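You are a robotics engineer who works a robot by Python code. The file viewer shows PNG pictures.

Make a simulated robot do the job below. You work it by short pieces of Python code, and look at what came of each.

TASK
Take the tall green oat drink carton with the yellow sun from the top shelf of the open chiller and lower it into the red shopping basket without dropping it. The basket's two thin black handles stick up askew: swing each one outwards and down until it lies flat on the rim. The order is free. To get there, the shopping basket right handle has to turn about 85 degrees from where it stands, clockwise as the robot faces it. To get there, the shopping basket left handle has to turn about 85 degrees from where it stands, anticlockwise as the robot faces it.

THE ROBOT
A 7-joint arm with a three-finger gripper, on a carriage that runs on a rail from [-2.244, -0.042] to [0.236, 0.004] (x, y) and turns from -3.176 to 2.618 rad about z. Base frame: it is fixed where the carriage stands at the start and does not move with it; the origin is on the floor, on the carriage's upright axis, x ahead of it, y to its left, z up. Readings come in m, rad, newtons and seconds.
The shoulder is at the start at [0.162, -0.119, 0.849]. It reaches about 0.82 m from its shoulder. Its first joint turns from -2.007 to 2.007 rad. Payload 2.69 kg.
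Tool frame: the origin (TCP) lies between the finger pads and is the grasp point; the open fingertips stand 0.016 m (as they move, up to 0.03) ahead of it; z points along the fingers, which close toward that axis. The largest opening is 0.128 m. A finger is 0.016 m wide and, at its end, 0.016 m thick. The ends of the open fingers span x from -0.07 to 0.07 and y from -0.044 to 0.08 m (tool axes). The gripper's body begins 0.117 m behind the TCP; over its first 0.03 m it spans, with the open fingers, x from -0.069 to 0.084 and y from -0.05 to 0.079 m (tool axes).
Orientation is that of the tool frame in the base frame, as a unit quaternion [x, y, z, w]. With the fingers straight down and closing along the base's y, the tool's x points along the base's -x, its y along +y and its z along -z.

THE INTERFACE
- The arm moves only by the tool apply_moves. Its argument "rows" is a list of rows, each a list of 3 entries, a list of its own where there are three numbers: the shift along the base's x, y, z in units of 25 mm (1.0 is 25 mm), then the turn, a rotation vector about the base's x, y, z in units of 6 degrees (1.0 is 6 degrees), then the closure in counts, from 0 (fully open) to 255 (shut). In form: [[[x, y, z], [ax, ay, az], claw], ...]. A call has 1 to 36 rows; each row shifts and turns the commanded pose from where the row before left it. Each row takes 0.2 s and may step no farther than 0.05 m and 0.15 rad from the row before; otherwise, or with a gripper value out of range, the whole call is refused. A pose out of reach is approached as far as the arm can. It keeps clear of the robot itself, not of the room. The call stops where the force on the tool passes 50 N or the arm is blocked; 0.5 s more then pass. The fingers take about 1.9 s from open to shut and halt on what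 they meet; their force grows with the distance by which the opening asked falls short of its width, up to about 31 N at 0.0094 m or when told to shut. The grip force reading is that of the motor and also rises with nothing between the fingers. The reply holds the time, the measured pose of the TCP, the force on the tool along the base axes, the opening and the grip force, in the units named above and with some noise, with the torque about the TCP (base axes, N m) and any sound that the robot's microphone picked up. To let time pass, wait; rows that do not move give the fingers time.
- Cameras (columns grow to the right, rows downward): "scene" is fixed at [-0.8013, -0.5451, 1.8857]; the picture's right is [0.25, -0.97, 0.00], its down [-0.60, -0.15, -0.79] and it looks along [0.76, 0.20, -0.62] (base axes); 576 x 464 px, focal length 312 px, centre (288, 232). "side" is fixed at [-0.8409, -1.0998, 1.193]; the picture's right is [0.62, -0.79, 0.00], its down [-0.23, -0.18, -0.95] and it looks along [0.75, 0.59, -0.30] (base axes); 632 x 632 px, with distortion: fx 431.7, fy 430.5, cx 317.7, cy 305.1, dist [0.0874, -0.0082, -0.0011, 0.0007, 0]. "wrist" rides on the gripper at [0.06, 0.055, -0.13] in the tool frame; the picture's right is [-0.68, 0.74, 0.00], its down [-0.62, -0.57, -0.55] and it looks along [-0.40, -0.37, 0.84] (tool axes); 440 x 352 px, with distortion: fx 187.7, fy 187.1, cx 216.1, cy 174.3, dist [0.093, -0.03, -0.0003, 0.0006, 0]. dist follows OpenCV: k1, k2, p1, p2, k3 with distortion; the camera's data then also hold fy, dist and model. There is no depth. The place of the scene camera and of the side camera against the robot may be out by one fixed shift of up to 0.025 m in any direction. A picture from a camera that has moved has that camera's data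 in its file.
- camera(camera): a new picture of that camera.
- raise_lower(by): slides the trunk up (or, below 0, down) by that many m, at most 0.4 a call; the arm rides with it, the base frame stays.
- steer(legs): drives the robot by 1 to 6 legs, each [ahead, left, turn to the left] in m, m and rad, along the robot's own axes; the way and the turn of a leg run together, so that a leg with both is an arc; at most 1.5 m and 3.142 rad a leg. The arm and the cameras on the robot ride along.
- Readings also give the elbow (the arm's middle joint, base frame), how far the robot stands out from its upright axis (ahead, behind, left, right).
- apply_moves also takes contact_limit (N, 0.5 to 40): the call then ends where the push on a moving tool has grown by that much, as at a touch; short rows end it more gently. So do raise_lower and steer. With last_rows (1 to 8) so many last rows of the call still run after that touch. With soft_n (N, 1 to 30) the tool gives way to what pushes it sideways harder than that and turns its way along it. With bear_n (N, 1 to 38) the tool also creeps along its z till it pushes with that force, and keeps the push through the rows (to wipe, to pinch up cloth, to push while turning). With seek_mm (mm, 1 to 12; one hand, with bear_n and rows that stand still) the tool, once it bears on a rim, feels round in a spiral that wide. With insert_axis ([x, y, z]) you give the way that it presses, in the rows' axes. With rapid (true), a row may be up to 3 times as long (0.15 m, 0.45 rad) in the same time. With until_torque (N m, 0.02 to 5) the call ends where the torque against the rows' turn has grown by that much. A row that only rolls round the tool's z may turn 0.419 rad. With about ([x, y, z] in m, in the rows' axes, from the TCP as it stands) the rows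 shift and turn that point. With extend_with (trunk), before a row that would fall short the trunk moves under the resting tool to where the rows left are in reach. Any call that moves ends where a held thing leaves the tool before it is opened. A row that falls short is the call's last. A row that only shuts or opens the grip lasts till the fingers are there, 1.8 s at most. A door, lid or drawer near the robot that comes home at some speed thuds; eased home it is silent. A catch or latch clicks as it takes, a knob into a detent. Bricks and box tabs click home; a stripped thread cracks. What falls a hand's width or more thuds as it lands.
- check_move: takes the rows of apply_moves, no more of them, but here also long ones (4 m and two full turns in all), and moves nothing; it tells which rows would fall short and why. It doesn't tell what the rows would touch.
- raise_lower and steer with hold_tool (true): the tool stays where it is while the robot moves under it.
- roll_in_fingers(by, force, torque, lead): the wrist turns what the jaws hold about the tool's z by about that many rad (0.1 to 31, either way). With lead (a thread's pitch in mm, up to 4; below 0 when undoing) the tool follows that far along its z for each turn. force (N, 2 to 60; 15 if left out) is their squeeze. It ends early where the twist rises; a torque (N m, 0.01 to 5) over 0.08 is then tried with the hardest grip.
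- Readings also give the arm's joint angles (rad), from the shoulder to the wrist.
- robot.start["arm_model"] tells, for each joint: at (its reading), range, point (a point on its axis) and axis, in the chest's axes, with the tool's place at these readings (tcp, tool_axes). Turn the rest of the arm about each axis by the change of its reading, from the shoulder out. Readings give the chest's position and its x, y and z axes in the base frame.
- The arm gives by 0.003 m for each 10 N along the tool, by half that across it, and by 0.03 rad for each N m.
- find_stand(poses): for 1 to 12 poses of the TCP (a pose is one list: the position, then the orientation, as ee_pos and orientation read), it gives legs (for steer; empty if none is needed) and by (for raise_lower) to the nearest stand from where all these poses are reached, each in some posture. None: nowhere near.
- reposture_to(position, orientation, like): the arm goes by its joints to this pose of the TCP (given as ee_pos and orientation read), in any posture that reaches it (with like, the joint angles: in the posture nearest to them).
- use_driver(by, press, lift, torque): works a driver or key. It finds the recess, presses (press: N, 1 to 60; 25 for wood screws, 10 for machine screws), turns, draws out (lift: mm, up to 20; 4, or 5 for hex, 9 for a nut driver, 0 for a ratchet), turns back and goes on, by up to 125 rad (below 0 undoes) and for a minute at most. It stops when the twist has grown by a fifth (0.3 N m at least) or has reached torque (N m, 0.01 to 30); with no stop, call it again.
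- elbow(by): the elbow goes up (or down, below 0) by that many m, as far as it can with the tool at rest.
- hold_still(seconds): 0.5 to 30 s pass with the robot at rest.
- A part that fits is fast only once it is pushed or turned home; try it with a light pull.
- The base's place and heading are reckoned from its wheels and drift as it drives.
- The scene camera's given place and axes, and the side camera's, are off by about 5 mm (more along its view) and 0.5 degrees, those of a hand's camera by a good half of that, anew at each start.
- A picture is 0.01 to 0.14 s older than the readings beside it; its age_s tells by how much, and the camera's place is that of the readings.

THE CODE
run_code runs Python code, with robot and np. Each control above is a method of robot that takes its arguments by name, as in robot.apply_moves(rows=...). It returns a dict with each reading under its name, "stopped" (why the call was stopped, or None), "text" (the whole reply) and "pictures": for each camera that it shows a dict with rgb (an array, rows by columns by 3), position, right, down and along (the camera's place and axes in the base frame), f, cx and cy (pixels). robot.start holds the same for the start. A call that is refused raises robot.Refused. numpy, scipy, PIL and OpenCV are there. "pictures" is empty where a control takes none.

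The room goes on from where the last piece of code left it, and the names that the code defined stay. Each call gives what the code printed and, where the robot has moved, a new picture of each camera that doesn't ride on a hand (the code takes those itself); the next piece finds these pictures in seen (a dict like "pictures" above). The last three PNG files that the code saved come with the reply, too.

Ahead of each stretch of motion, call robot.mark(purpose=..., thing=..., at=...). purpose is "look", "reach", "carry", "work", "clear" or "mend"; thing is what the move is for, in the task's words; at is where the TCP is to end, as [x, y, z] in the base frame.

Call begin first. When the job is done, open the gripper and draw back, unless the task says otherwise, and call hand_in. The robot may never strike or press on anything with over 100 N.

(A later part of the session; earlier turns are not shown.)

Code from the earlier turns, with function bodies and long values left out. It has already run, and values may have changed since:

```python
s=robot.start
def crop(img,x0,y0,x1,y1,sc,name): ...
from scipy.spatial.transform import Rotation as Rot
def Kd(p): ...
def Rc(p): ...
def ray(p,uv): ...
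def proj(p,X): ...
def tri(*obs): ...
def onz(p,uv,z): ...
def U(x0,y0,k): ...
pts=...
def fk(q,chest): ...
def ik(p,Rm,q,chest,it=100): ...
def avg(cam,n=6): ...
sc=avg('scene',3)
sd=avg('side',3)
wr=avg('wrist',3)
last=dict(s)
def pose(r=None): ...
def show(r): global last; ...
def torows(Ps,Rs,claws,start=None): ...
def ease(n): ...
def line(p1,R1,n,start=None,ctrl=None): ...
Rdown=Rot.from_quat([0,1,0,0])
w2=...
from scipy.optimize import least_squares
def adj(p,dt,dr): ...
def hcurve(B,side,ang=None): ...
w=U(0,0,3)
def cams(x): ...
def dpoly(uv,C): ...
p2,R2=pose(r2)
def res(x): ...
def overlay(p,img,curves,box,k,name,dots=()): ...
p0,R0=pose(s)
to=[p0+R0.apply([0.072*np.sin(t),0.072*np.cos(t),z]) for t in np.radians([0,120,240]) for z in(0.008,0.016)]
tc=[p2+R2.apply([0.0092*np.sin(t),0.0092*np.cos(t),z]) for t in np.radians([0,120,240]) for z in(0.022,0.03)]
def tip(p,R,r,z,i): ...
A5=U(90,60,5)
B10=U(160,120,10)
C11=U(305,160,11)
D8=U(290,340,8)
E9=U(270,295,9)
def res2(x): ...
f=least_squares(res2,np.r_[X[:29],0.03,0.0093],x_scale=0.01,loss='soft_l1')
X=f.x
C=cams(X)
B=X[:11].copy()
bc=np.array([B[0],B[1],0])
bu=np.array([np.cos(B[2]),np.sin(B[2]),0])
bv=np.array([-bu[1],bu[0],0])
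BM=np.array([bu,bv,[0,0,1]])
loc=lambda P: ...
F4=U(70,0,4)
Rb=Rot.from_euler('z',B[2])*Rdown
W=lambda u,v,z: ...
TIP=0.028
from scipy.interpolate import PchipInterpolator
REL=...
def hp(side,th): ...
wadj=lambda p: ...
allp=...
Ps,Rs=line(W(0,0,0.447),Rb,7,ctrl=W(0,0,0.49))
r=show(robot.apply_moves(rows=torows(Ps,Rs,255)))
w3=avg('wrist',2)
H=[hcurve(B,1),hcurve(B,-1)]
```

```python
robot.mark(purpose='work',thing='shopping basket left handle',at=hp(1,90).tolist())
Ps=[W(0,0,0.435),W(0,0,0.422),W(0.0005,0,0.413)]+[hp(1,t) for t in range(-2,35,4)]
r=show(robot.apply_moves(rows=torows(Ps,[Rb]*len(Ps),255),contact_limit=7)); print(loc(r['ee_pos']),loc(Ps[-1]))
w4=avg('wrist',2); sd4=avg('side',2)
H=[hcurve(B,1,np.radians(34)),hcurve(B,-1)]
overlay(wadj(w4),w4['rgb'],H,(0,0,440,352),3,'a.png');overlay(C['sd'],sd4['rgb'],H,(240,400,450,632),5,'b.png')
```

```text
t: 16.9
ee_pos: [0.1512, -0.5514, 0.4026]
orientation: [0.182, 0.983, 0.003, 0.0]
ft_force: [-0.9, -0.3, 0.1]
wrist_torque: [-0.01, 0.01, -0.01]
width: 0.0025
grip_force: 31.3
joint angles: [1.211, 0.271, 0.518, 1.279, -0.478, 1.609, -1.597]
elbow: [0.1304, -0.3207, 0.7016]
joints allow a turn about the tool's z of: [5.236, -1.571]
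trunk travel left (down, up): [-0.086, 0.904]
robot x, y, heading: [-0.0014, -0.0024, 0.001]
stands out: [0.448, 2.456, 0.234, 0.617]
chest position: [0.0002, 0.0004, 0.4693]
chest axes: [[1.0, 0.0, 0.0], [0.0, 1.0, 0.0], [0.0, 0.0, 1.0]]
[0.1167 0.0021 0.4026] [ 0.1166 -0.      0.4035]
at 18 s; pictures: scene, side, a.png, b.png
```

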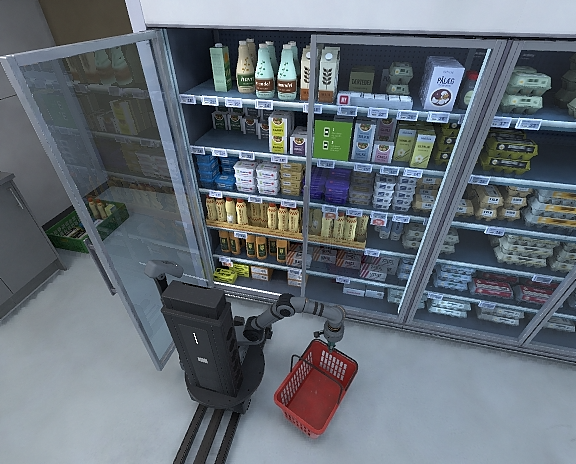

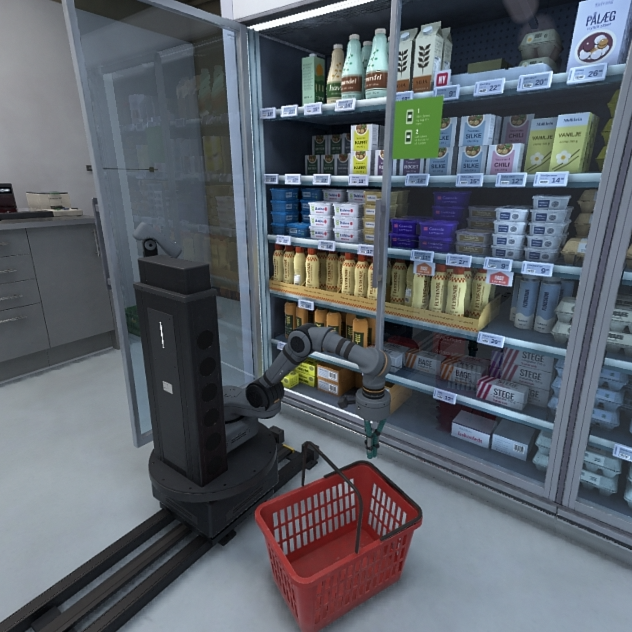

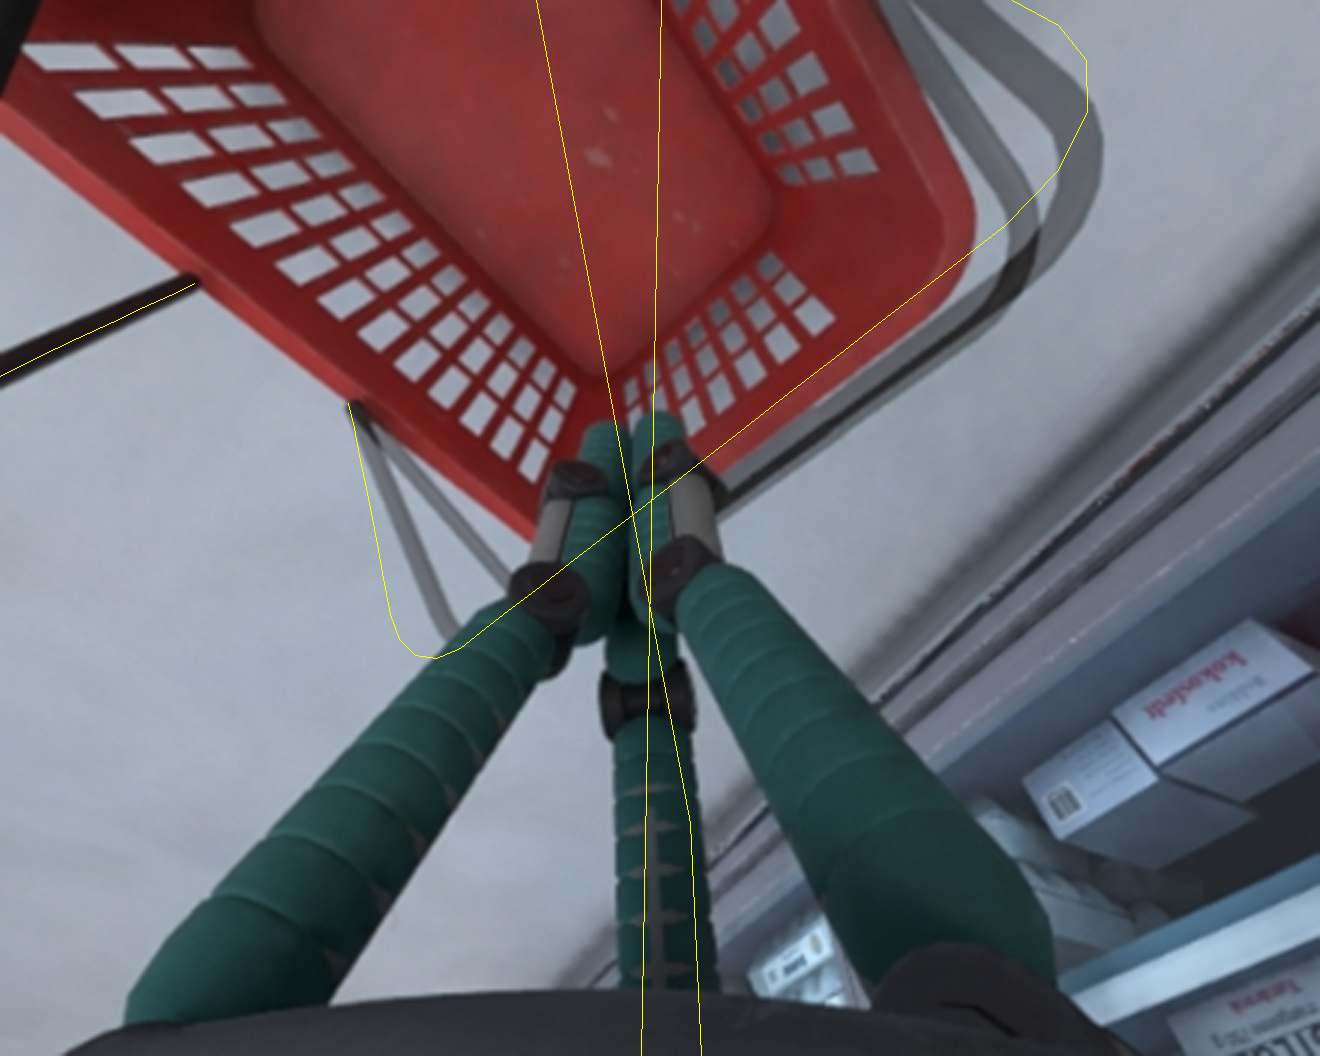

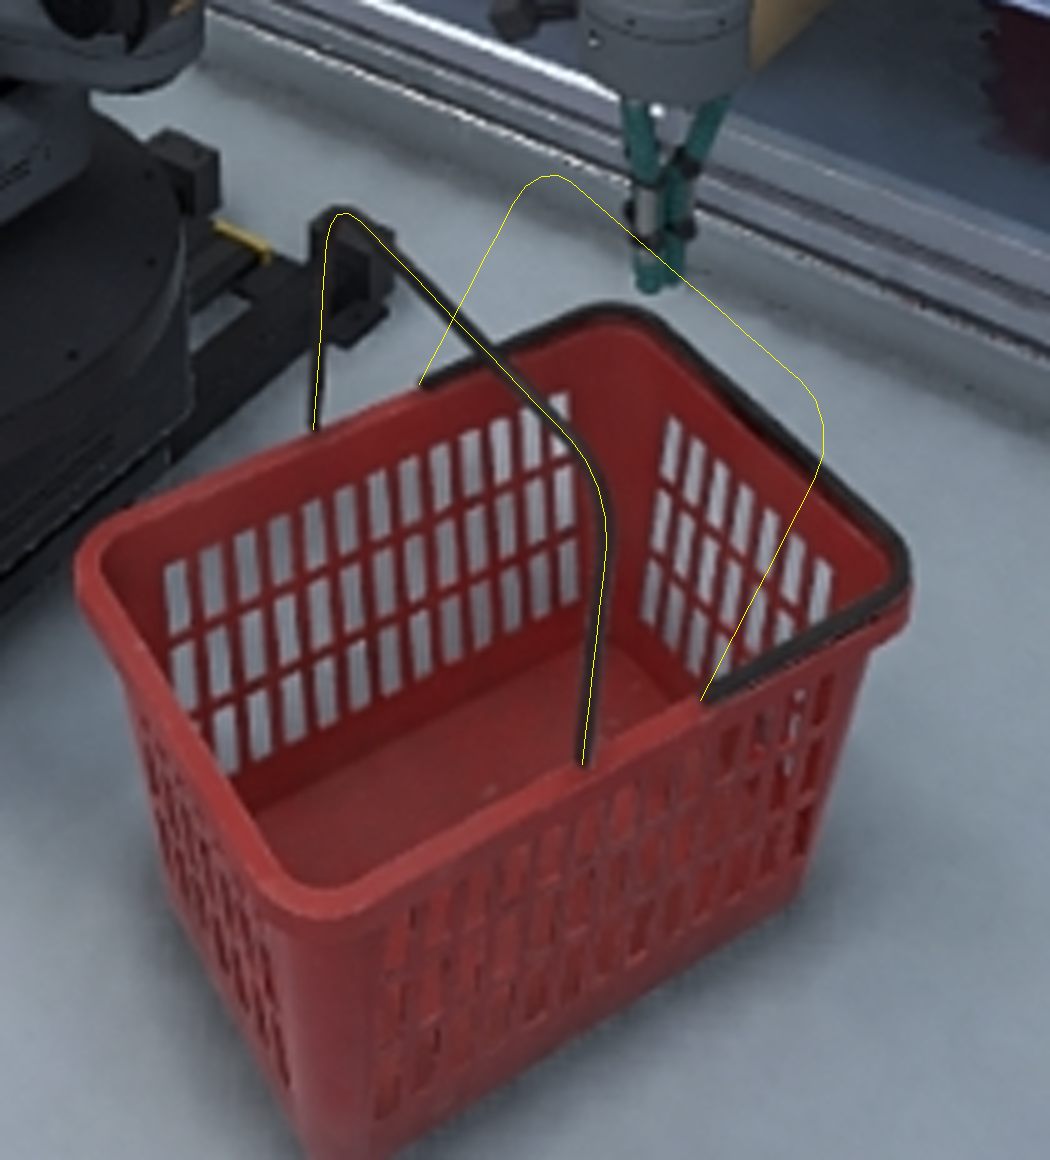

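```python
w4=avg('wrist',1)
overlay(wadj(w4),w4['rgb'],[hcurve(B,1,np.radians(90))],(0,0,440,352),2,'a.png')
def resample(pts,n,start=None):
    P=np.array([pose()[0] if start is None else start]+list(pts)); d=np.r_[0,np.cumsum(np.linalg.norm(np.diff(P,axis=0),axis=1))]
    return [np.array([np.interp(x*d[-1],d,P[:,i]) for i in range(3)]) for x in ease(n)]
robot.mark(purpose='work',thing='shopping basket right handle',at=hp(-1,42).tolist())
pa=pose()[0]; pb=hp(-1,-5)
Ps=[pa+(pb-pa)*x for x in(0.08,0.24,0.45,0.65,0.81,0.92,1.0)]+[hp(-1,t) for t in (-2,0.5,3,6,9,12,15,18,21,24,27,30,33,36,39,42)]
r=show(robot.apply_moves(rows=torows(Ps,[Rb]*len(Ps),255))); print(loc(r['ee_pos']),loc(Ps[-1]))
```

```text
t: 22.6
ee_pos: [-0.0879, -0.4619, 0.3926]
orientation: [0.187, 0.982, -0.001, 0.004]
ft_force: [-0.1, 0.1, 0.2]
wrist_torque: [-0.02, -0.04, 0.02]
width: 0.0025
grip_force: 30.8
joint angles: [1.529, 0.518, 0.284, 1.705, -0.377, 1.36, -2.059]
elbow: [0.0146, -0.2625, 0.7368]
joints allow a turn about the tool's z of: [5.236, -1.047]
trunk travel left (down, up): [-0.086, 0.904]
robot x, y, heading: [-0.0014, -0.0024, 0.001]
stands out: [0.448, 2.456, 0.234, 0.526]
chest position: [0.0002, 0.0004, 0.4693]
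chest axes: [[1.0, 0.0, 0.0], [0.0, 1.0, 0.0], [0.0, 0.0, 1.0]]
[-0.1386 -0.0005  0.3926] [-0.1393 -0.      0.392 ]
at 23 s; pictures: scene, side, a.png
```

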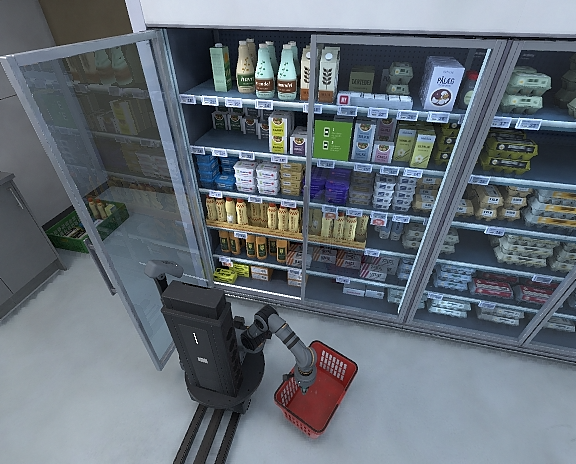

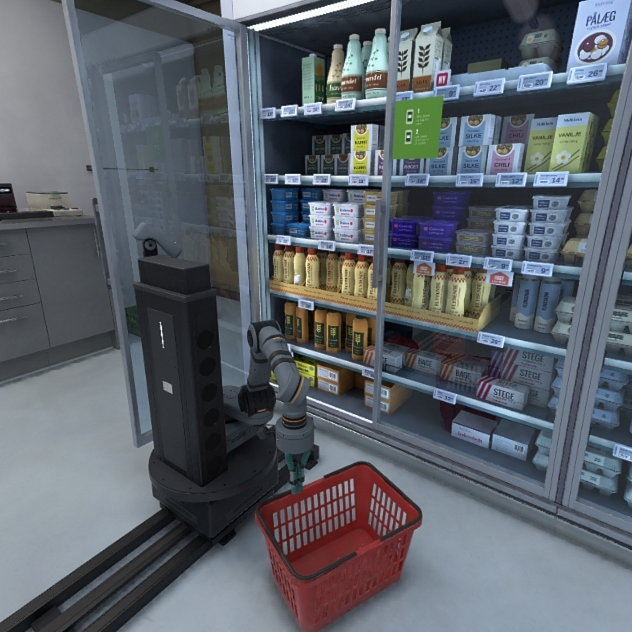

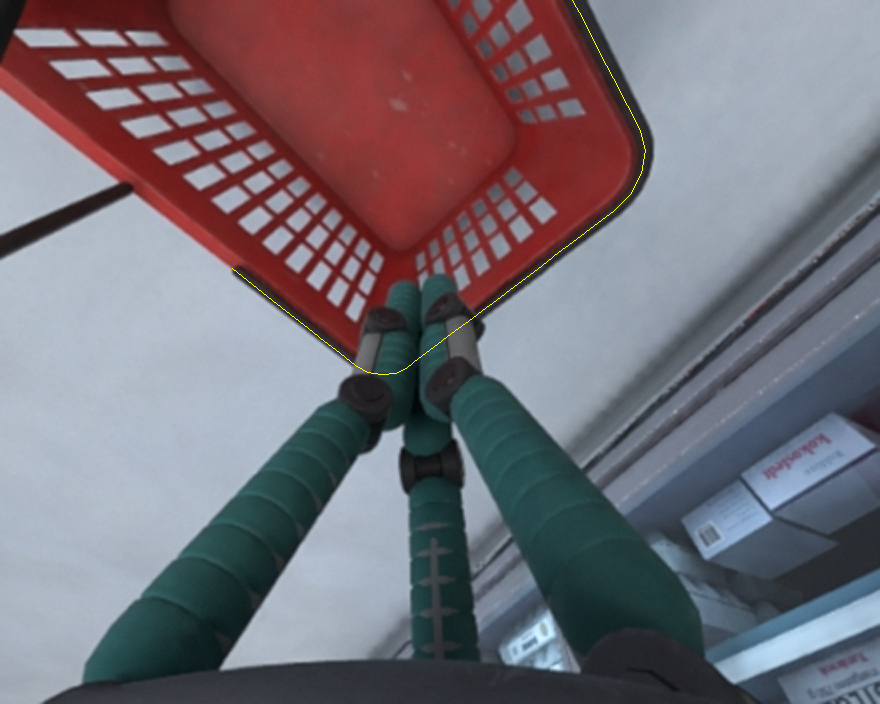

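```python
sd5=avg('side',4); sc5=avg('scene',4); w5=avg('wrist',2); r5=last
H=[hcurve(B,1,np.pi/2),hcurve(B,-1,np.pi/2)]
overlay(C['sd'],sd5['rgb'],H,(240,440,440,632),4,'a.png')
crop(sc5['rgb'],195,30,255,110,14,'b.png'); crop(sd5['rgb'],285,40,345,120,14,'c.png')
a=U(170,20,7); b=U(240,0,6)
for k,(u,v) in pts.items(): print(k,*tri((C['sc'],u),(C['sd'],v)))
def onx(p,uv,x):
    o,v=ray(p,uv); return o+v*(x-o[0])/v[0]
print('bottom',onx(C['sc'],a(317,497),0.825),onx(C['sc'],a(398,503),0.83))
print('shelf edge',onx(C['sc'],a(360,537),0.712))
print('header',tri((C['sc'],(146,25)),(C['sd'],(233,17))), 'light',onx(C['sd'],b(400,100),0.68),onx(C['sd'],b(400,45),0.62))
print('door top',tri((C['sc'],(156,30)),(C['sd'],(240,23))))
```

```text
cap [0.8457 0.2152 1.6689] [0.0015, 0.0015]
top FL [0.8126 0.2489 1.6527] [0.0009, 0.0009]
top FR [0.8238 0.1884 1.6529] [0.0019, 0.0019]
top BR [0.8897 0.1862 1.6534] [0.0001, 0.0001]
capH [0.8495 0.0886 1.6842] [0.0008, 0.0008]
capM1 [ 0.7787 -0.0376  1.6847] [0.0007, 0.0007]
capM2 [ 0.7837 -0.1494  1.6857] [0.0003, 0.0003]
tag1 [0.6976 0.3527 1.4375] [0.0, 0.0]
tag2 [0.6963 0.2272 1.4383] [0.0002, 0.0002]
tag3 [0.7033 0.1044 1.4377] [0.0003, 0.0003]
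tag4 [ 0.7081 -0.0533  1.4388] [0.0002, 0.0002]
bottom [0.825  0.2553 1.4536] [0.83   0.1915 1.4522]
shelf edge [0.712  0.1693 1.4588]
header (array([0.5666, 0.3975, 1.7617]), [0.0022, 0.0022]) light [0.68  0.115 1.745] [0.62   0.0661 1.7505]
door top (array([0.5776, 0.3667, 1.7419]), [0.0017, 0.0017])
at 23 s; pictures: a.png, b.png, c.png
```

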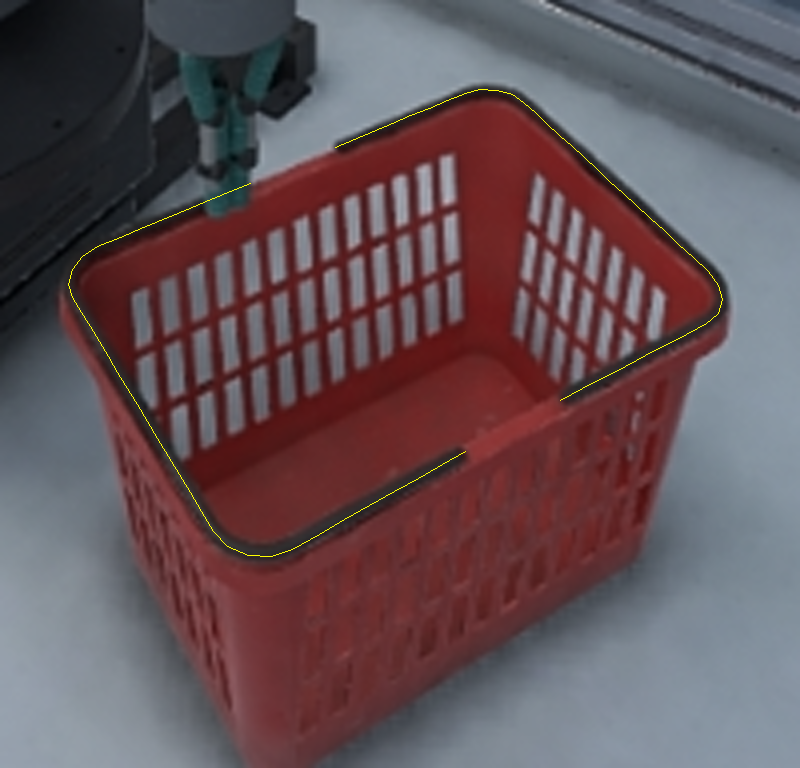

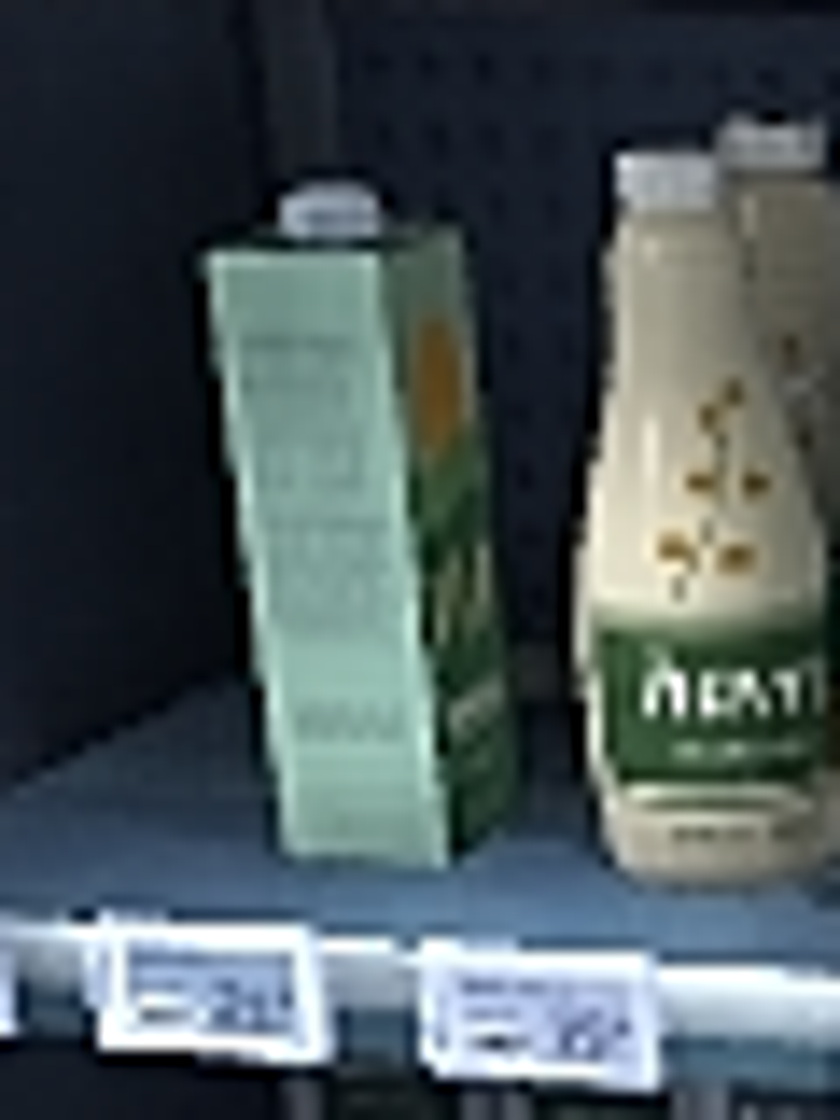

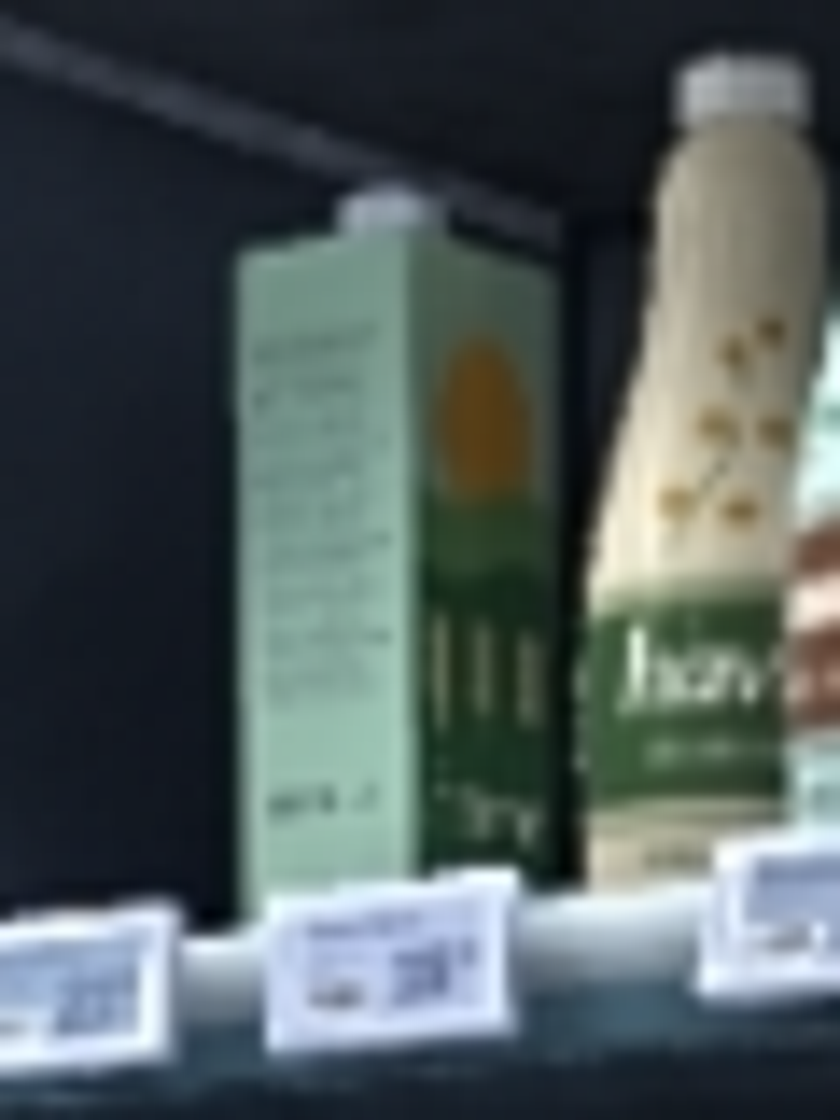

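```python
def Rt(yaw,pitch): return Rot.from_euler('z',yaw,degrees=True)*Rot.from_euler('y',-(90-pitch),degrees=True)*Rdown   # pitch: degrees below horizontal
def wpath(keys,n):
    K=np.array(keys,float); d=np.r_[0,np.cumsum(np.linalg.norm(np.diff(K,axis=0)*[1,1,1,.004,.005],axis=1))]
    Y=PchipInterpolator(d,K)(ease(n)*d[-1]); Rs=[Rt(y[3],y[4]) for y in Y]
    return [y[:3]+R.apply([0,0,.28]) for y,R in zip(Y,Rs)],Rs
def sim(Ps,Rs,q,cz,pr=3):
    for i,(P,R) in enumerate(zip(Ps,Rs)):
        qn,e=ik(P,R.as_matrix(),q,np.array([0,0,cz]))
        if i%pr==0 or i==len(Ps)-1 or e>1e-3: print(i,P.round(3),qn.round(2),'dq',np.abs(qn-q).max().round(2),'ERR %.3f'%e if e>1e-3 else '')
        q=qn
    return q
pc=pose()[0]
for up in(0.8,0.9):
    print('up',up)
    keys=[[pc[0],pc[1],pc[2]+up+.28,-21.1,90],[0.22,-0.36,1.54,-15,88],[0.37,-0.08,1.58,-8,65],[0.36,0.14,1.58,-2,28],[0.36,0.205,1.57,0,0]]
    Ps,Rs=wpath(keys,36); q=sim(Ps,Rs,np.array(last['joint angles']),0.4693+up)
    Pg=[np.array([x,0.205,1.57]) for x in np.linspace(0.66,0.855,6)]+[np.array([0.855,0.205,1.595])]
    q=sim(Pg,[Rt(0,0)]*7,q,0.4693+up,2)
    PP=[p-[0,0,up] for p in Ps[1::2]+Pg]; print(robot.check_move(rows=torows(PP,Rs[1::2]+[Rt(0,0)]*7,0))['text'])
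```

```text
up 0.8
0 [-0.085 -0.462  1.193] [ 1.52  0.51  0.28  1.71 -0.39  1.36 -2.05] dq 0.01 
3 [-0.044 -0.458  1.202] [ 1.45  0.51  0.23  1.75 -0.39  1.38 -1.99] dq 0.03 
6 [ 0.035 -0.444  1.218] [ 1.31  0.48  0.12  1.82 -0.4   1.42 -1.87] dq 0.05 
9 [ 0.134 -0.412  1.239] [ 1.12  0.44  0.01  1.87 -0.42  1.49 -1.7 ] dq 0.07 
12 [ 0.229 -0.363  1.26 ] [ 0.92  0.39 -0.09  1.89 -0.44  1.58 -1.52] dq 0.07 
15 [ 0.336 -0.276  1.283] [ 0.65  0.34 -0.22  1.92 -0.38  1.6  -1.26] dq 0.11 
18 [ 0.45  -0.154  1.312] [ 0.26  0.33 -0.31  1.93 -0.28  1.45 -0.87] dq 0.14 
19 [ 0.477 -0.114  1.322] [ 0.07  0.45 -0.31  1.93 -0.23  1.38 -0.8 ] dq 0.19 ERR 0.004
20 [ 0.497 -0.078  1.331] [-0.16  0.66 -0.31  1.93 -0.17  1.29 -0.78] dq 0.22 ERR 0.003
21 [ 0.515 -0.041  1.342] [-0.34  0.79 -0.31  1.92 -0.12  1.19 -0.72] dq 0.19 
24 [0.57  0.065 1.393] [-0.72  0.85 -0.29  1.9  -0.13  0.81 -0.31] dq 0.15 
27 [0.612 0.139 1.458] [-1.02  0.95 -0.18  1.81 -0.34  0.47  0.12] dq 0.14 
30 [0.634 0.181 1.52 ] [-1.4   1.29  0.02  1.62 -0.78  0.21  0.69] dq 0.23 
33 [0.64  0.201 1.561] [-1.87  1.72  0.29  1.27 -1.34  0.18  1.25] dq 0.12 
35 [0.64  0.205 1.57 ] [-1.95  1.79  0.35  1.19 -1.42  0.19  1.32] dq 0.02 
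0 [0.66  0.205 1.57 ] [-1.83  1.69  0.36  1.18 -1.37  0.18  1.28] dq 0.12 
2 [0.738 0.205 1.57 ] [-1.38  1.25  0.39  1.12 -1.21  0.17  1.13] dq 0.23 
4 [0.816 0.205 1.57 ] [-0.95  0.75  0.49  0.96 -1.1   0.27  0.95] dq 0.26 
6 [0.855 0.205 1.595] [-0.53  0.21  0.6   0.65 -0.94  0.52  0.62] dq 0.24 
would fall short: row 18 (row 18: the arm would meet the robot's body; short by 0.01 m and 0.035 rad; another posture of the arm reaches the last pose; with extend_with the robot looks for a place from which the rows are in reach)
up 0.9
0 [-0.085 -0.462  1.292] [ 1.52  0.52  0.28  1.71 -0.38  1.36 -2.05] dq 0.01 
3 [-0.043 -0.458  1.285] [ 1.44  0.52  0.24  1.8  -0.36  1.3  -1.97] dq 0.04 
6 [ 0.037 -0.444  1.274] [ 1.28  0.53  0.17  1.95 -0.32  1.2  -1.8 ] dq 0.06 
9 [ 0.137 -0.411  1.264] [ 1.07  0.51  0.1   2.1  -0.28  1.1  -1.59] dq 0.07 
12 [ 0.232 -0.361  1.26 ] [ 0.85  0.49  0.03  2.21 -0.24  1.04 -1.38] dq 0.07 
15 [ 0.339 -0.273  1.277] [ 0.58  0.44 -0.12  2.3  -0.15  1.02 -1.15] dq 0.11 
18 [ 0.452 -0.152  1.311] [ 0.2   0.41 -0.26  2.33 -0.04  0.92 -0.82] dq 0.13 
20 [ 0.497 -0.076  1.331] [-0.06  0.48 -0.31  2.35  0.02  0.76 -0.63] dq 0.14 ERR 0.001
21 [ 0.516 -0.039  1.343] [-0.24  0.61 -0.31  2.35  0.08  0.67 -0.6 ] dq 0.18 ERR 0.002
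24 [0.571 0.066 1.393] [-0.69  0.8  -0.26  2.31  0.06  0.29 -0.23] dq 0.15 
27 [0.612 0.14  1.458] [-1.47  1.5   0.09  1.95  0.01 -0.02  0.  ] dq 0.39 
30 [0.634 0.182 1.52 ] [-1.58  1.49  0.15  1.88  0.45 -0.33 -0.25] dq 0.1 
33 [0.64  0.201 1.561] [-1.62  1.47  0.18  1.86  0.47 -0.53 -0.16] dq 0.05 
35 [0.64  0.205 1.57 ] [-1.62  1.47  0.19  1.85  0.48 -0.57 -0.15] dq 0.01 
0 [0.66  0.205 1.57 ] [-1.58  1.44  0.23  1.79  0.47 -0.55 -0.15] dq 0.06 
2 [0.738 0.205 1.57 ] [-1.41  1.28  0.41  1.52  0.47 -0.44 -0.23] dq 0.14 
4 [0.816 0.205 1.57 ] [-1.19  1.05  0.58  1.22  0.63 -0.31 -0.45] dq 0.15 
6 [0.855 0.205 1.595] [-0.89  0.7   0.59  1.1   1.09 -0.27 -0.94] dq 0.26 
every row is in reach
at 23 s; pictures: scene, side
```

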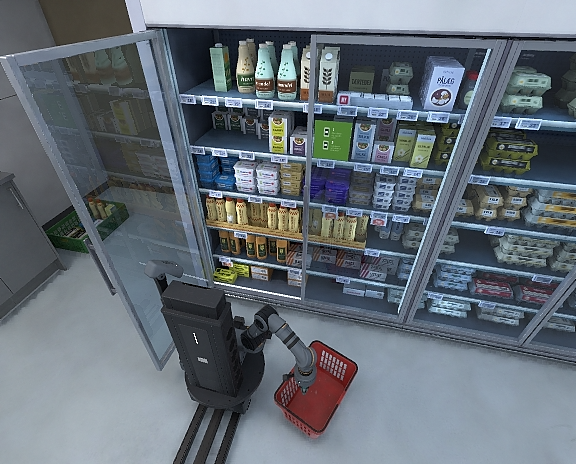

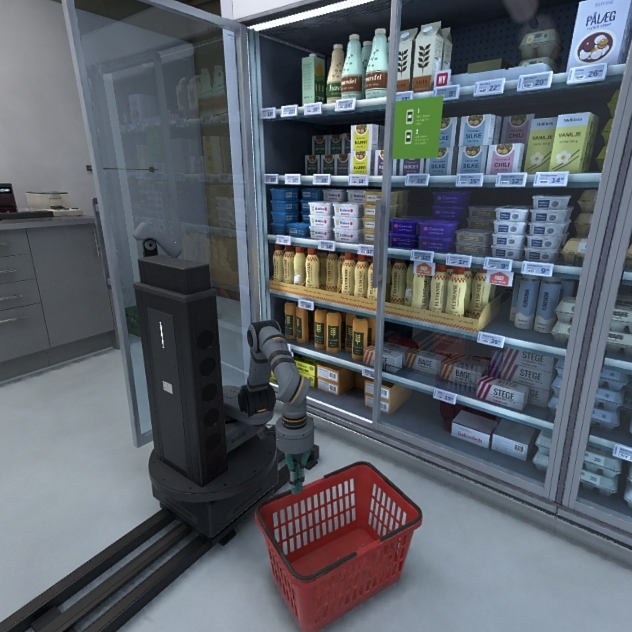

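```python
T3=U(0,0,3)
for k,(u,v) in {'sh2 tag':(T3(738,465),(321.5,179.5)),'sh3 tag':(T3(647,582),(285,240))}.items(): print(k,*tri((C['sc'],u),(C['sd'],v)))
robot.mark(purpose='reach',thing='tall green oat drink carton',at=[0.86,0.205,1.57])
for by in (0.3,0.3,0.3):
    r=robot.raise_lower(by=by); last=r
    if r['stopped']: break
show(r)
pc=pose()[0]; cz=last['chest position'][2]
keys=[[pc[0],pc[1],pc[2]+.28,-21.1,90],[0.25,-0.385,1.56,-15,88],[0.405,-0.08,1.57,-8,65],[0.365,0.14,1.575,-2,28],[0.35,0.205,1.57,0,0]]
Ps,Rs=wpath(keys,36); q=sim(Ps,Rs,np.array(last['joint angles']),cz)
rows=torows(Ps,Rs,0); print(max(np.linalg.norm(x[0]) for x in rows)*.025,max(np.linalg.norm(x[1]) for x in rows)*6)
print(robot.check_move(rows=rows)['text'])
```

```text
sh2 tag [0.7149 0.0653 1.1615] [0.0005, 0.0005]
sh3 tag [0.715  0.2866 0.8806] [0.0027, 0.0027]
t: 34.9
ee_pos: [-0.0878, -0.4616, 1.2914]
orientation: [0.187, 0.982, -0.002, 0.003]
ft_force: [0.3, 0.0, 0.7]
wrist_torque: [-0.01, 0.03, -0.02]
width: 0.0025
grip_force: 31.1
joint angles: [1.525, 0.522, 0.286, 1.705, -0.377, 1.356, -2.059]
elbow: [0.0154, -0.2613, 1.6353]
trunk travel left (down, up): [-0.986, 0.004]
robot x, y, heading: [-0.0014, -0.0024, 0.001]
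stands out: [0.448, 2.456, 0.235, 0.526]
chest position: [-0.0009, 0.0012, 1.3691]
chest axes: [[1.0, 0.0, 0.0], [0.0, 1.0, -0.0001], [0.0, 0.0001, 1.0]]
0 [-0.085 -0.462  1.291] [ 1.52  0.52  0.28  1.71 -0.38  1.35 -2.05] dq 0.01 
3 [-0.039 -0.46   1.289] [ 1.43  0.52  0.24  1.78 -0.37  1.32 -1.96] dq 0.04 
6 [ 0.047 -0.451  1.285] [ 1.26  0.51  0.18  1.89 -0.35  1.26 -1.79] dq 0.07 
9 [ 0.155 -0.428  1.282] [ 1.05  0.47  0.13  1.97 -0.32  1.22 -1.56] dq 0.08 
12 [ 0.257 -0.389  1.28 ] [ 0.85  0.42  0.1   2.02 -0.29  1.18 -1.35] dq 0.07 
15 [ 0.363 -0.304  1.285] [ 0.59  0.38 -0.    2.13 -0.19  1.08 -1.11] dq 0.1 
18 [ 0.477 -0.17   1.301] [ 0.23  0.36 -0.13  2.24 -0.05  0.87 -0.76] dq 0.13 
21 [ 0.543 -0.049  1.33 ] [-0.12  0.39 -0.21  2.31 -0.    0.61 -0.42] dq 0.11 
24 [0.585 0.06  1.383] [-0.56  0.61 -0.23  2.31 -0.11  0.28 -0.02] dq 0.17 
27 [0.614 0.137 1.45 ] [-1.43  1.46  0.08  1.97 -0.22 -0.02  0.23] dq 0.43 
30 [0.629 0.18  1.516] [-1.59  1.5   0.15  1.9   0.44 -0.33 -0.24] dq 0.1 
33 [0.631 0.201 1.561] [-1.64  1.49  0.17  1.88  0.48 -0.54 -0.16] dq 0.05 
35 [0.63  0.205 1.57 ] [-1.65  1.49  0.17  1.88  0.48 -0.58 -0.15] dq 0.01 
0.06015279620538503 5.761272779082207
every row is in reach
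at 35 s; pictures: scene, side
```

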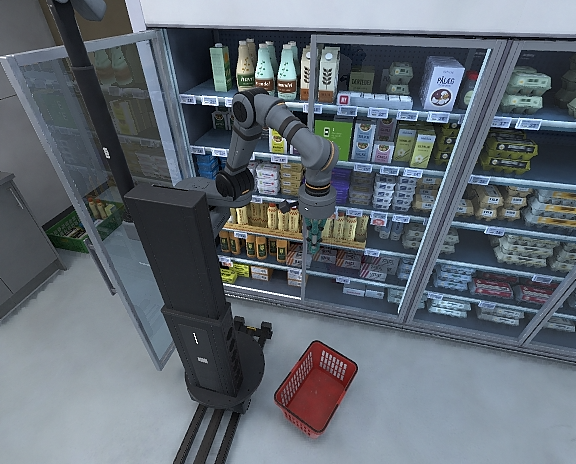

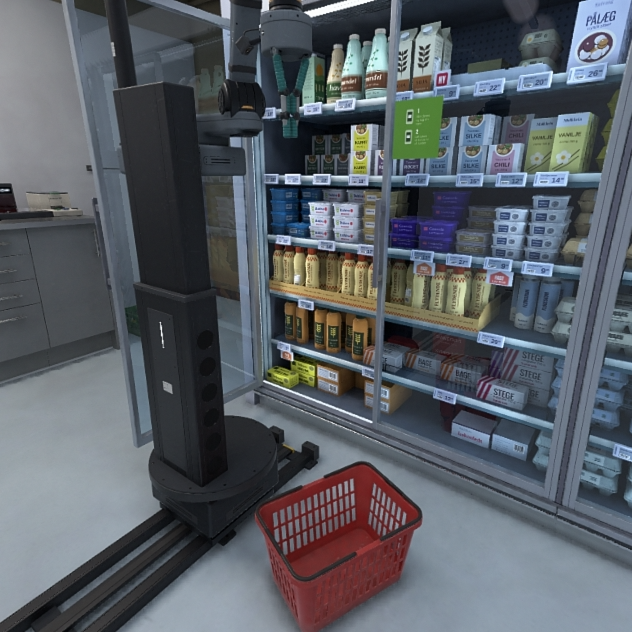

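```python
def trap(n,ra=4):
    v=np.minimum(1,np.minimum(np.arange(1,n+1),np.arange(n,0,-1))/(ra+1)); return np.cumsum(v)/v.sum()
def wpath(keys,n):
    K=np.array(keys,float); d=np.r_[0,np.cumsum(np.linalg.norm(np.diff(K,axis=0)*[1,1,1,.004,.006],axis=1))]
    Y=PchipInterpolator(d,K)(trap(n)*d[-1]); Rs=[Rt(y[3],y[4]) for y in Y]
    return [y[:3]+R.apply([0,0,.28]) for y,R in zip(Y,Rs)],Rs
def simq(Ps,Rs,q,cz):
    Q=[np.array(q)];E=0
    for P,R in zip(Ps,Rs):
        qn,e=ik(P,R.as_matrix(),Q[-1],np.array([0,0,cz]),30);Q.append(qn);E=max(E,e)
    return np.array(Q),E
out=[]
for y2 in(-18,-12):
  for p2_ in(55,65):
    for y3 in(0,5,10):
      for p3 in(15,25):
        keys=[[pc[0],pc[1],pc[2]+.28,-21.1,90],[0.24,-0.38,1.57,-21,88],[0.385,-0.08,1.575,y2,p2_],[0.365,0.12,1.575,y3,p3],[0.355,0.205,1.57,0,0]]
        Ps,Rs=wpath(keys,36);Q,E=simq(Ps,Rs,last['joint angles'],cz);D=np.diff(Q,axis=0);out.append(((D**2).sum(),np.abs(D).max(),E,keys))
out.sort(key=lambda x:x[0])
for o in out[:4]: print(np.round(o[:3],3),o[3][2:4])
keys_in=out[0][3];Ps,Rs=wpath(keys_in,36); q=sim(Ps,Rs,np.array(last['joint angles']),cz,2)
rows=torows(Ps,Rs,0); print(max(np.linalg.norm(x[0]) for x in rows)*.025,max(np.linalg.norm(x[1]) for x in rows)*6)
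print(robot.check_move(rows=rows)['text'])
```

```text
[0.605 0.12  0.004] [[0.385, -0.08, 1.575, -12, 55], [0.365, 0.12, 1.575, 5, 15]]
[0.617 0.125 0.   ] [[0.385, -0.08, 1.575, -12, 55], [0.365, 0.12, 1.575, 0, 15]]
[0.618 0.132 0.003] [[0.385, -0.08, 1.575, -12, 55], [0.365, 0.12, 1.575, 10, 25]]
[0.621 0.123 0.009] [[0.385, -0.08, 1.575, -12, 55], [0.365, 0.12, 1.575, 10, 15]]
0 [-0.079 -0.462  1.291] [ 1.51  0.52  0.28  1.72 -0.38  1.35 -2.04] dq 0.02 
2 [-0.034 -0.46   1.291] [ 1.42  0.52  0.24  1.78 -0.37  1.32 -1.94] dq 0.06 
4 [ 0.044 -0.45   1.29 ] [ 1.27  0.51  0.17  1.88 -0.35  1.29 -1.77] dq 0.09 
6 [ 0.123 -0.433  1.29 ] [ 1.11  0.49  0.12  1.94 -0.34  1.26 -1.59] dq 0.09 
8 [ 0.191 -0.411  1.29 ] [ 0.97  0.47  0.09  1.99 -0.32  1.24 -1.43] dq 0.08 
10 [ 0.244 -0.386  1.29 ] [ 0.85  0.45  0.07  2.02 -0.31  1.22 -1.29] dq 0.06 
12 [ 0.294 -0.354  1.291] [ 0.74  0.44  0.02  2.07 -0.26  1.18 -1.17] dq 0.06 
14 [ 0.355 -0.308  1.295] [ 0.6   0.42 -0.05  2.15 -0.17  1.09 -1.05] dq 0.07 
16 [ 0.419 -0.253  1.303] [ 0.44  0.41 -0.13  2.22 -0.06  0.96 -0.91] dq 0.08 
18 [ 0.479 -0.194  1.318] [ 0.26  0.4  -0.19  2.27  0.04  0.8  -0.76] dq 0.09 
20 [ 0.527 -0.135  1.337] [ 0.09  0.4  -0.23  2.31  0.1   0.63 -0.61] dq 0.08 
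22 [ 0.56  -0.083  1.359] [-0.06  0.4  -0.27  2.34  0.16  0.47 -0.51] dq 0.08 
24 [ 0.59  -0.025  1.389] [-0.18  0.37 -0.3   2.37  0.24  0.29 -0.44] dq 0.09 
26 [0.613 0.038 1.427] [-0.29  0.32 -0.31  2.38  0.33  0.09 -0.39] dq 0.1 ERR 0.004
27 [0.622 0.07  1.448] [-0.35  0.31 -0.31  2.38  0.37 -0.02 -0.36] dq 0.11 ERR 0.003
28 [0.628 0.101 1.469] [-0.43  0.32 -0.31  2.37  0.4  -0.12 -0.32] dq 0.11 
30 [0.636 0.154 1.512] [-0.63  0.43 -0.26  2.33  0.51 -0.34 -0.29] dq 0.11 
32 [0.637 0.188 1.547] [-0.85  0.56 -0.18  2.27  0.67 -0.56 -0.31] dq 0.1 
34 [0.636 0.202 1.566] [-0.95  0.61 -0.13  2.23  0.79 -0.7  -0.33] dq 0.06 
35 [0.635 0.205 1.57 ] [-0.97  0.62 -0.12  2.22  0.81 -0.73 -0.34] dq 0.03 
0.04346843155943406 5.476567466628629
would fall short: row 33, 34, 35, 36 (row 33: joint 5, 7 at its end (1 is at the shoulder); short by 0.019 m and 0.07 rad; another posture of the arm reaches the last pose; with extend_with the robot looks for a place from which the rows are in reach)
at 35 s; pictures: scene, side
```

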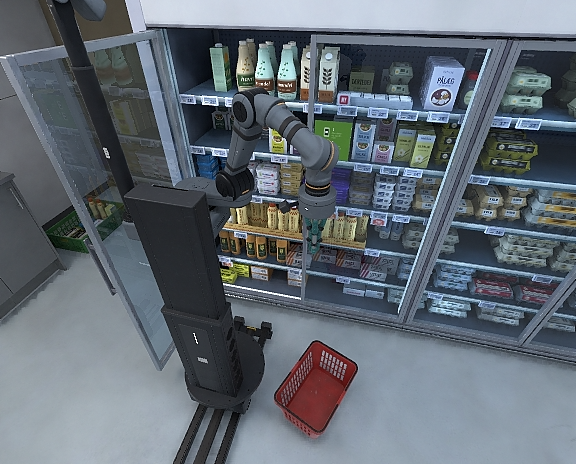

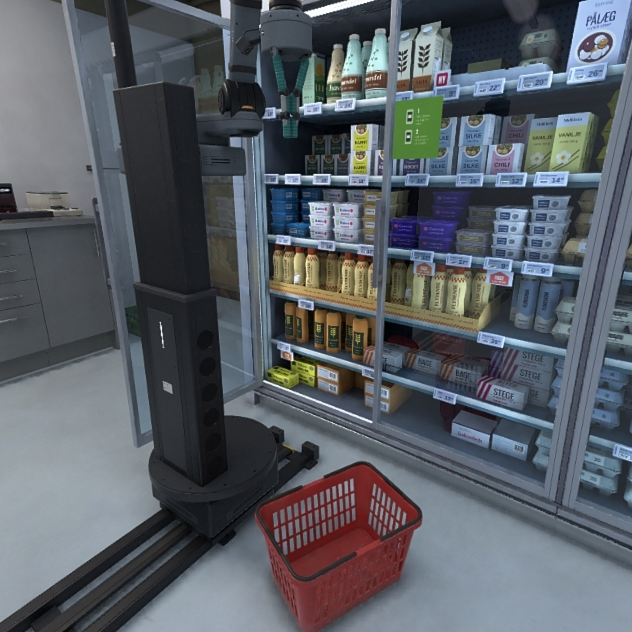

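```python
Pg=[np.array([0.86,0.205,1.57]),np.array([0.86,0.205,1.595]),np.array([0.63,0.205,1.595])]
for o in out[:24]:
    Ps,Rs=wpath(o[3],33); t=robot.check_move(rows=torows(Ps+Pg,Rs+[Rt(0,0)]*3,0))['text']; print(np.round(o[:3],3),o[3][2][3:],o[3][3][3:],t[:110])
ch=np.array([0,0,cz])
qa=np.array([0.26,0.4,-0.19,2.27,0.04,0.8,-0.76])
qf,e=ik(np.array([0.64,0.205,1.57]),Rt(0,0).as_matrix(),[-1.1,0.75,-0.07,2.17,0.75,-0.7,-0.3],ch);print(qf,e)
for t in np.linspace(0,1,9):
    x,Rr,P,Z=fk(qa+(qf-qa)*t,ch); print(x,Rr[:,2],max((x+Rr@[0.08*np.sin(k),0.08*np.cos(k),0.016])[0] for k in np.radians([0,120,240])))
```

```text
[0.605 0.12  0.004] [-12, 55] [5, 15] would fall short: row 30, 31, 32, 33, 34, 36 (row 30: the arm would meet the robot's body; short by 0.019 m an
[0.617 0.125 0.   ] [-12, 55] [0, 15] every row is in reach
[0.618 0.132 0.003] [-12, 55] [10, 25] every row is in reach
[0.621 0.123 0.009] [-12, 55] [10, 15] would fall short: row 30, 31, 32, 33, 34, 36 (row 30: joint 7 at its end (1 is at the shoulder); short by 0.00
[0.646 0.126 0.   ] [-12, 55] [5, 25] every row is in reach
[0.661 0.136 0.003] [-12, 65] [5, 15] would fall short: row 30, 31, 32, 33, 34, 36 (row 30: the arm would meet the robot's body; short by 0.016 m an
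[0.663 0.137 0.   ] [-18, 55] [5, 15] would fall short: row 30, 31, 32, 33, 34, 36 (row 30: the arm would meet the robot's body; short by 0.018 m an
[0.667 0.135 0.007] [-12, 65] [10, 15] would fall short: row 30, 31, 32, 33, 34, 36 (row 30: joint 7 at its end (1 is at the shoulder); short by 0.00
[0.674 0.143 0.   ] [-18, 55] [0, 15] every row is in reach
[0.676 0.128 0.003] [-12, 65] [10, 25] every row is in reach
[0.681 0.14  0.007] [-18, 55] [10, 15] would fall short: row 30, 31, 32, 33, 34, 36 (row 30: joint 7 at its end (1 is at the shoulder); short by 0.00
[0.684 0.127 0.   ] [-18, 55] [10, 25] every row is in reach
[0.691 0.14  0.   ] [-12, 65] [0, 15] every row is in reach
[0.707 0.143 0.   ] [-18, 55] [5, 25] every row is in reach
[0.727 0.152 0.   ] [-18, 65] [5, 15] every row is in reach
[0.727 0.144 0.   ] [-12, 65] [5, 25] every row is in reach
[0.729 0.151 0.006] [-18, 65] [10, 15] would fall short: row 30, 31, 32, 33, 34, 36 (row 30: joint 7 at its end (1 is at the shoulder); short by 0.00
[0.735 0.165 0.   ] [-12, 55] [0, 25] every row is in reach
[0.747 0.141 0.001] [-18, 65] [10, 25] every row is in reach
[0.761 0.157 0.   ] [-18, 65] [0, 15] every row is in reach
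[0.799 0.163 0.   ] [-18, 65] [5, 25] every row is in reach
[0.81 0.19 0.  ] [-18, 55] [0, 25] every row is in reach
[0.861 0.196 0.   ] [-12, 65] [0, 25] every row is in reach
[0.961 0.225 0.   ] [-18, 65] [0, 25] every row is in reach
[-1.0563  0.7592 -0.0719  2.1754  0.723  -0.7    -0.2801] 1.6124813695327245e-06
[ 0.48   -0.1932  1.3189] [ 0.3915 -0.1063 -0.914 ] 0.5366228099064567
[ 0.536  -0.1608  1.3378] [ 0.5143 -0.1449 -0.8453] 0.593293787378451
[ 0.5848 -0.1193  1.3622] [ 0.6339 -0.1605 -0.7566] 0.6404589736202537
[ 0.624  -0.0704  1.3912] [ 0.7428 -0.1563 -0.651 ] 0.6759949922413342
[ 0.6521 -0.0164  1.424 ] [ 0.8357 -0.1364 -0.532 ] 0.6985253148648893
[0.6678 0.0405 1.4593] [ 0.9088 -0.1061 -0.4034] 0.7074300359989786
[0.6708 0.0978 1.4962] [ 0.9605 -0.0704 -0.2694] 0.7027881196648618
[0.6613 0.1533 1.5334] [ 0.9904 -0.0338 -0.1337] 0.6852696947328959
[0.64  0.205 1.57 ] [ 1. -0. -0.] 0.6559988185210924
at 35 s; pictures: scene, side
```

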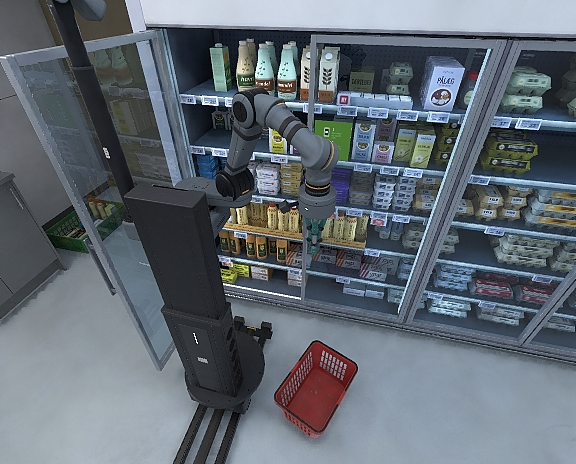

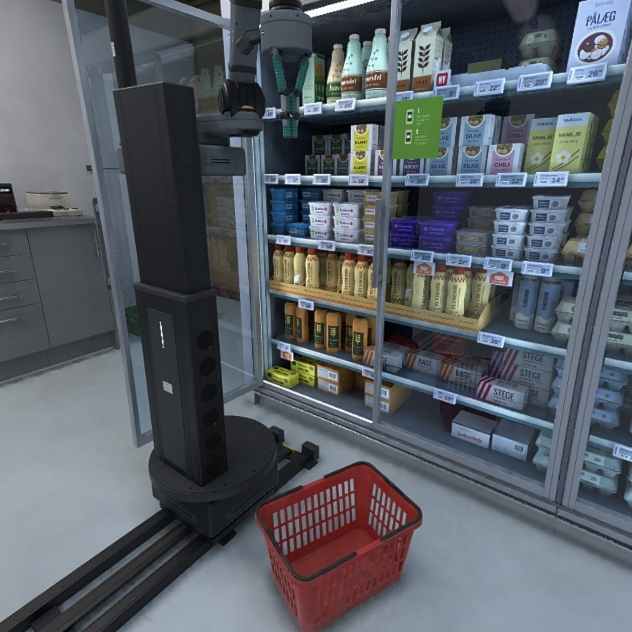

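```python
keys_in=[[pc[0],pc[1],pc[2]+.28,-21.1,90],[0.24,-0.38,1.57,-21,88],[0.385,-0.08,1.575,-12,55],[0.365,0.12,1.575,4,25],[0.355,0.205,1.57,0,0]]
Ps,Rs=wpath(keys_in,36); rows=torows(Ps,Rs,0)
mx=max((P+R.apply([0.08*np.sin(k),0.08*np.cos(k),0.016]))[0] for P,R in zip(Ps,Rs) for k in np.radians([0,120,240]))
c=robot.check_move(rows=rows)['text'];print(mx,c)
if c.startswith('every') and mx<0.675:
    r=show(robot.apply_moves(rows=rows)); r6=r
    w6=avg('wrist',3); sd6=avg('side',2); sc6=avg('scene',2)
    def box(c,yaw,dx,dy,z0,z1):
        Rz=Rot.from_euler('z',yaw); cs=[np.r_[c,0]+Rz.apply([i*dx/2,j*dy/2,0]) for i,j in((-1,1),(-1,-1),(1,-1),(1,1),(-1,1))]
        return [np.array(cs)+[0,0,z0],np.array(cs)+[0,0,z1]]+[np.array([k+[0,0,z] for z in np.linspace(z0,z1,6)]) for k in cs[:4]]
    overlay(wadj(w6),w6['rgb'],box([0.857,0.219],0,0.07,0.062,1.453,1.653),(0,0,440,352),3,'a.png')
```

```text
0.6664974799260956 every row is in reach
t: 42.3
ee_pos: [0.6328, 0.2055, 1.5716]
orientation: [-0.001, 0.709, -0.003, 0.705]
ft_force: [0.3, -0.8, 0.4]
wrist_torque: [-0.01, 0.02, -0.03]
width: 0.1278
grip_force: 0.1
joint angles: [-1.225, 0.986, -0.026, 2.117, 0.63, -0.651, -0.236]
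elbow: [0.1401, 0.1545, 1.658]
joints allow a turn about the tool's z of: [3.491, -2.793]
trunk travel left (down, up): [-0.986, 0.004]
robot x, y, heading: [-0.0014, -0.0024, 0.001]
stands out: [0.65, 2.456, 0.294, 0.218]
chest position: [-0.0011, 0.0013, 1.3692]
chest axes: [[1.0, 0.0, 0.0002], [0.0, 1.0, -0.0002], [-0.0002, 0.0002, 1.0]]
at 42 s; pictures: scene, side, a.png
```

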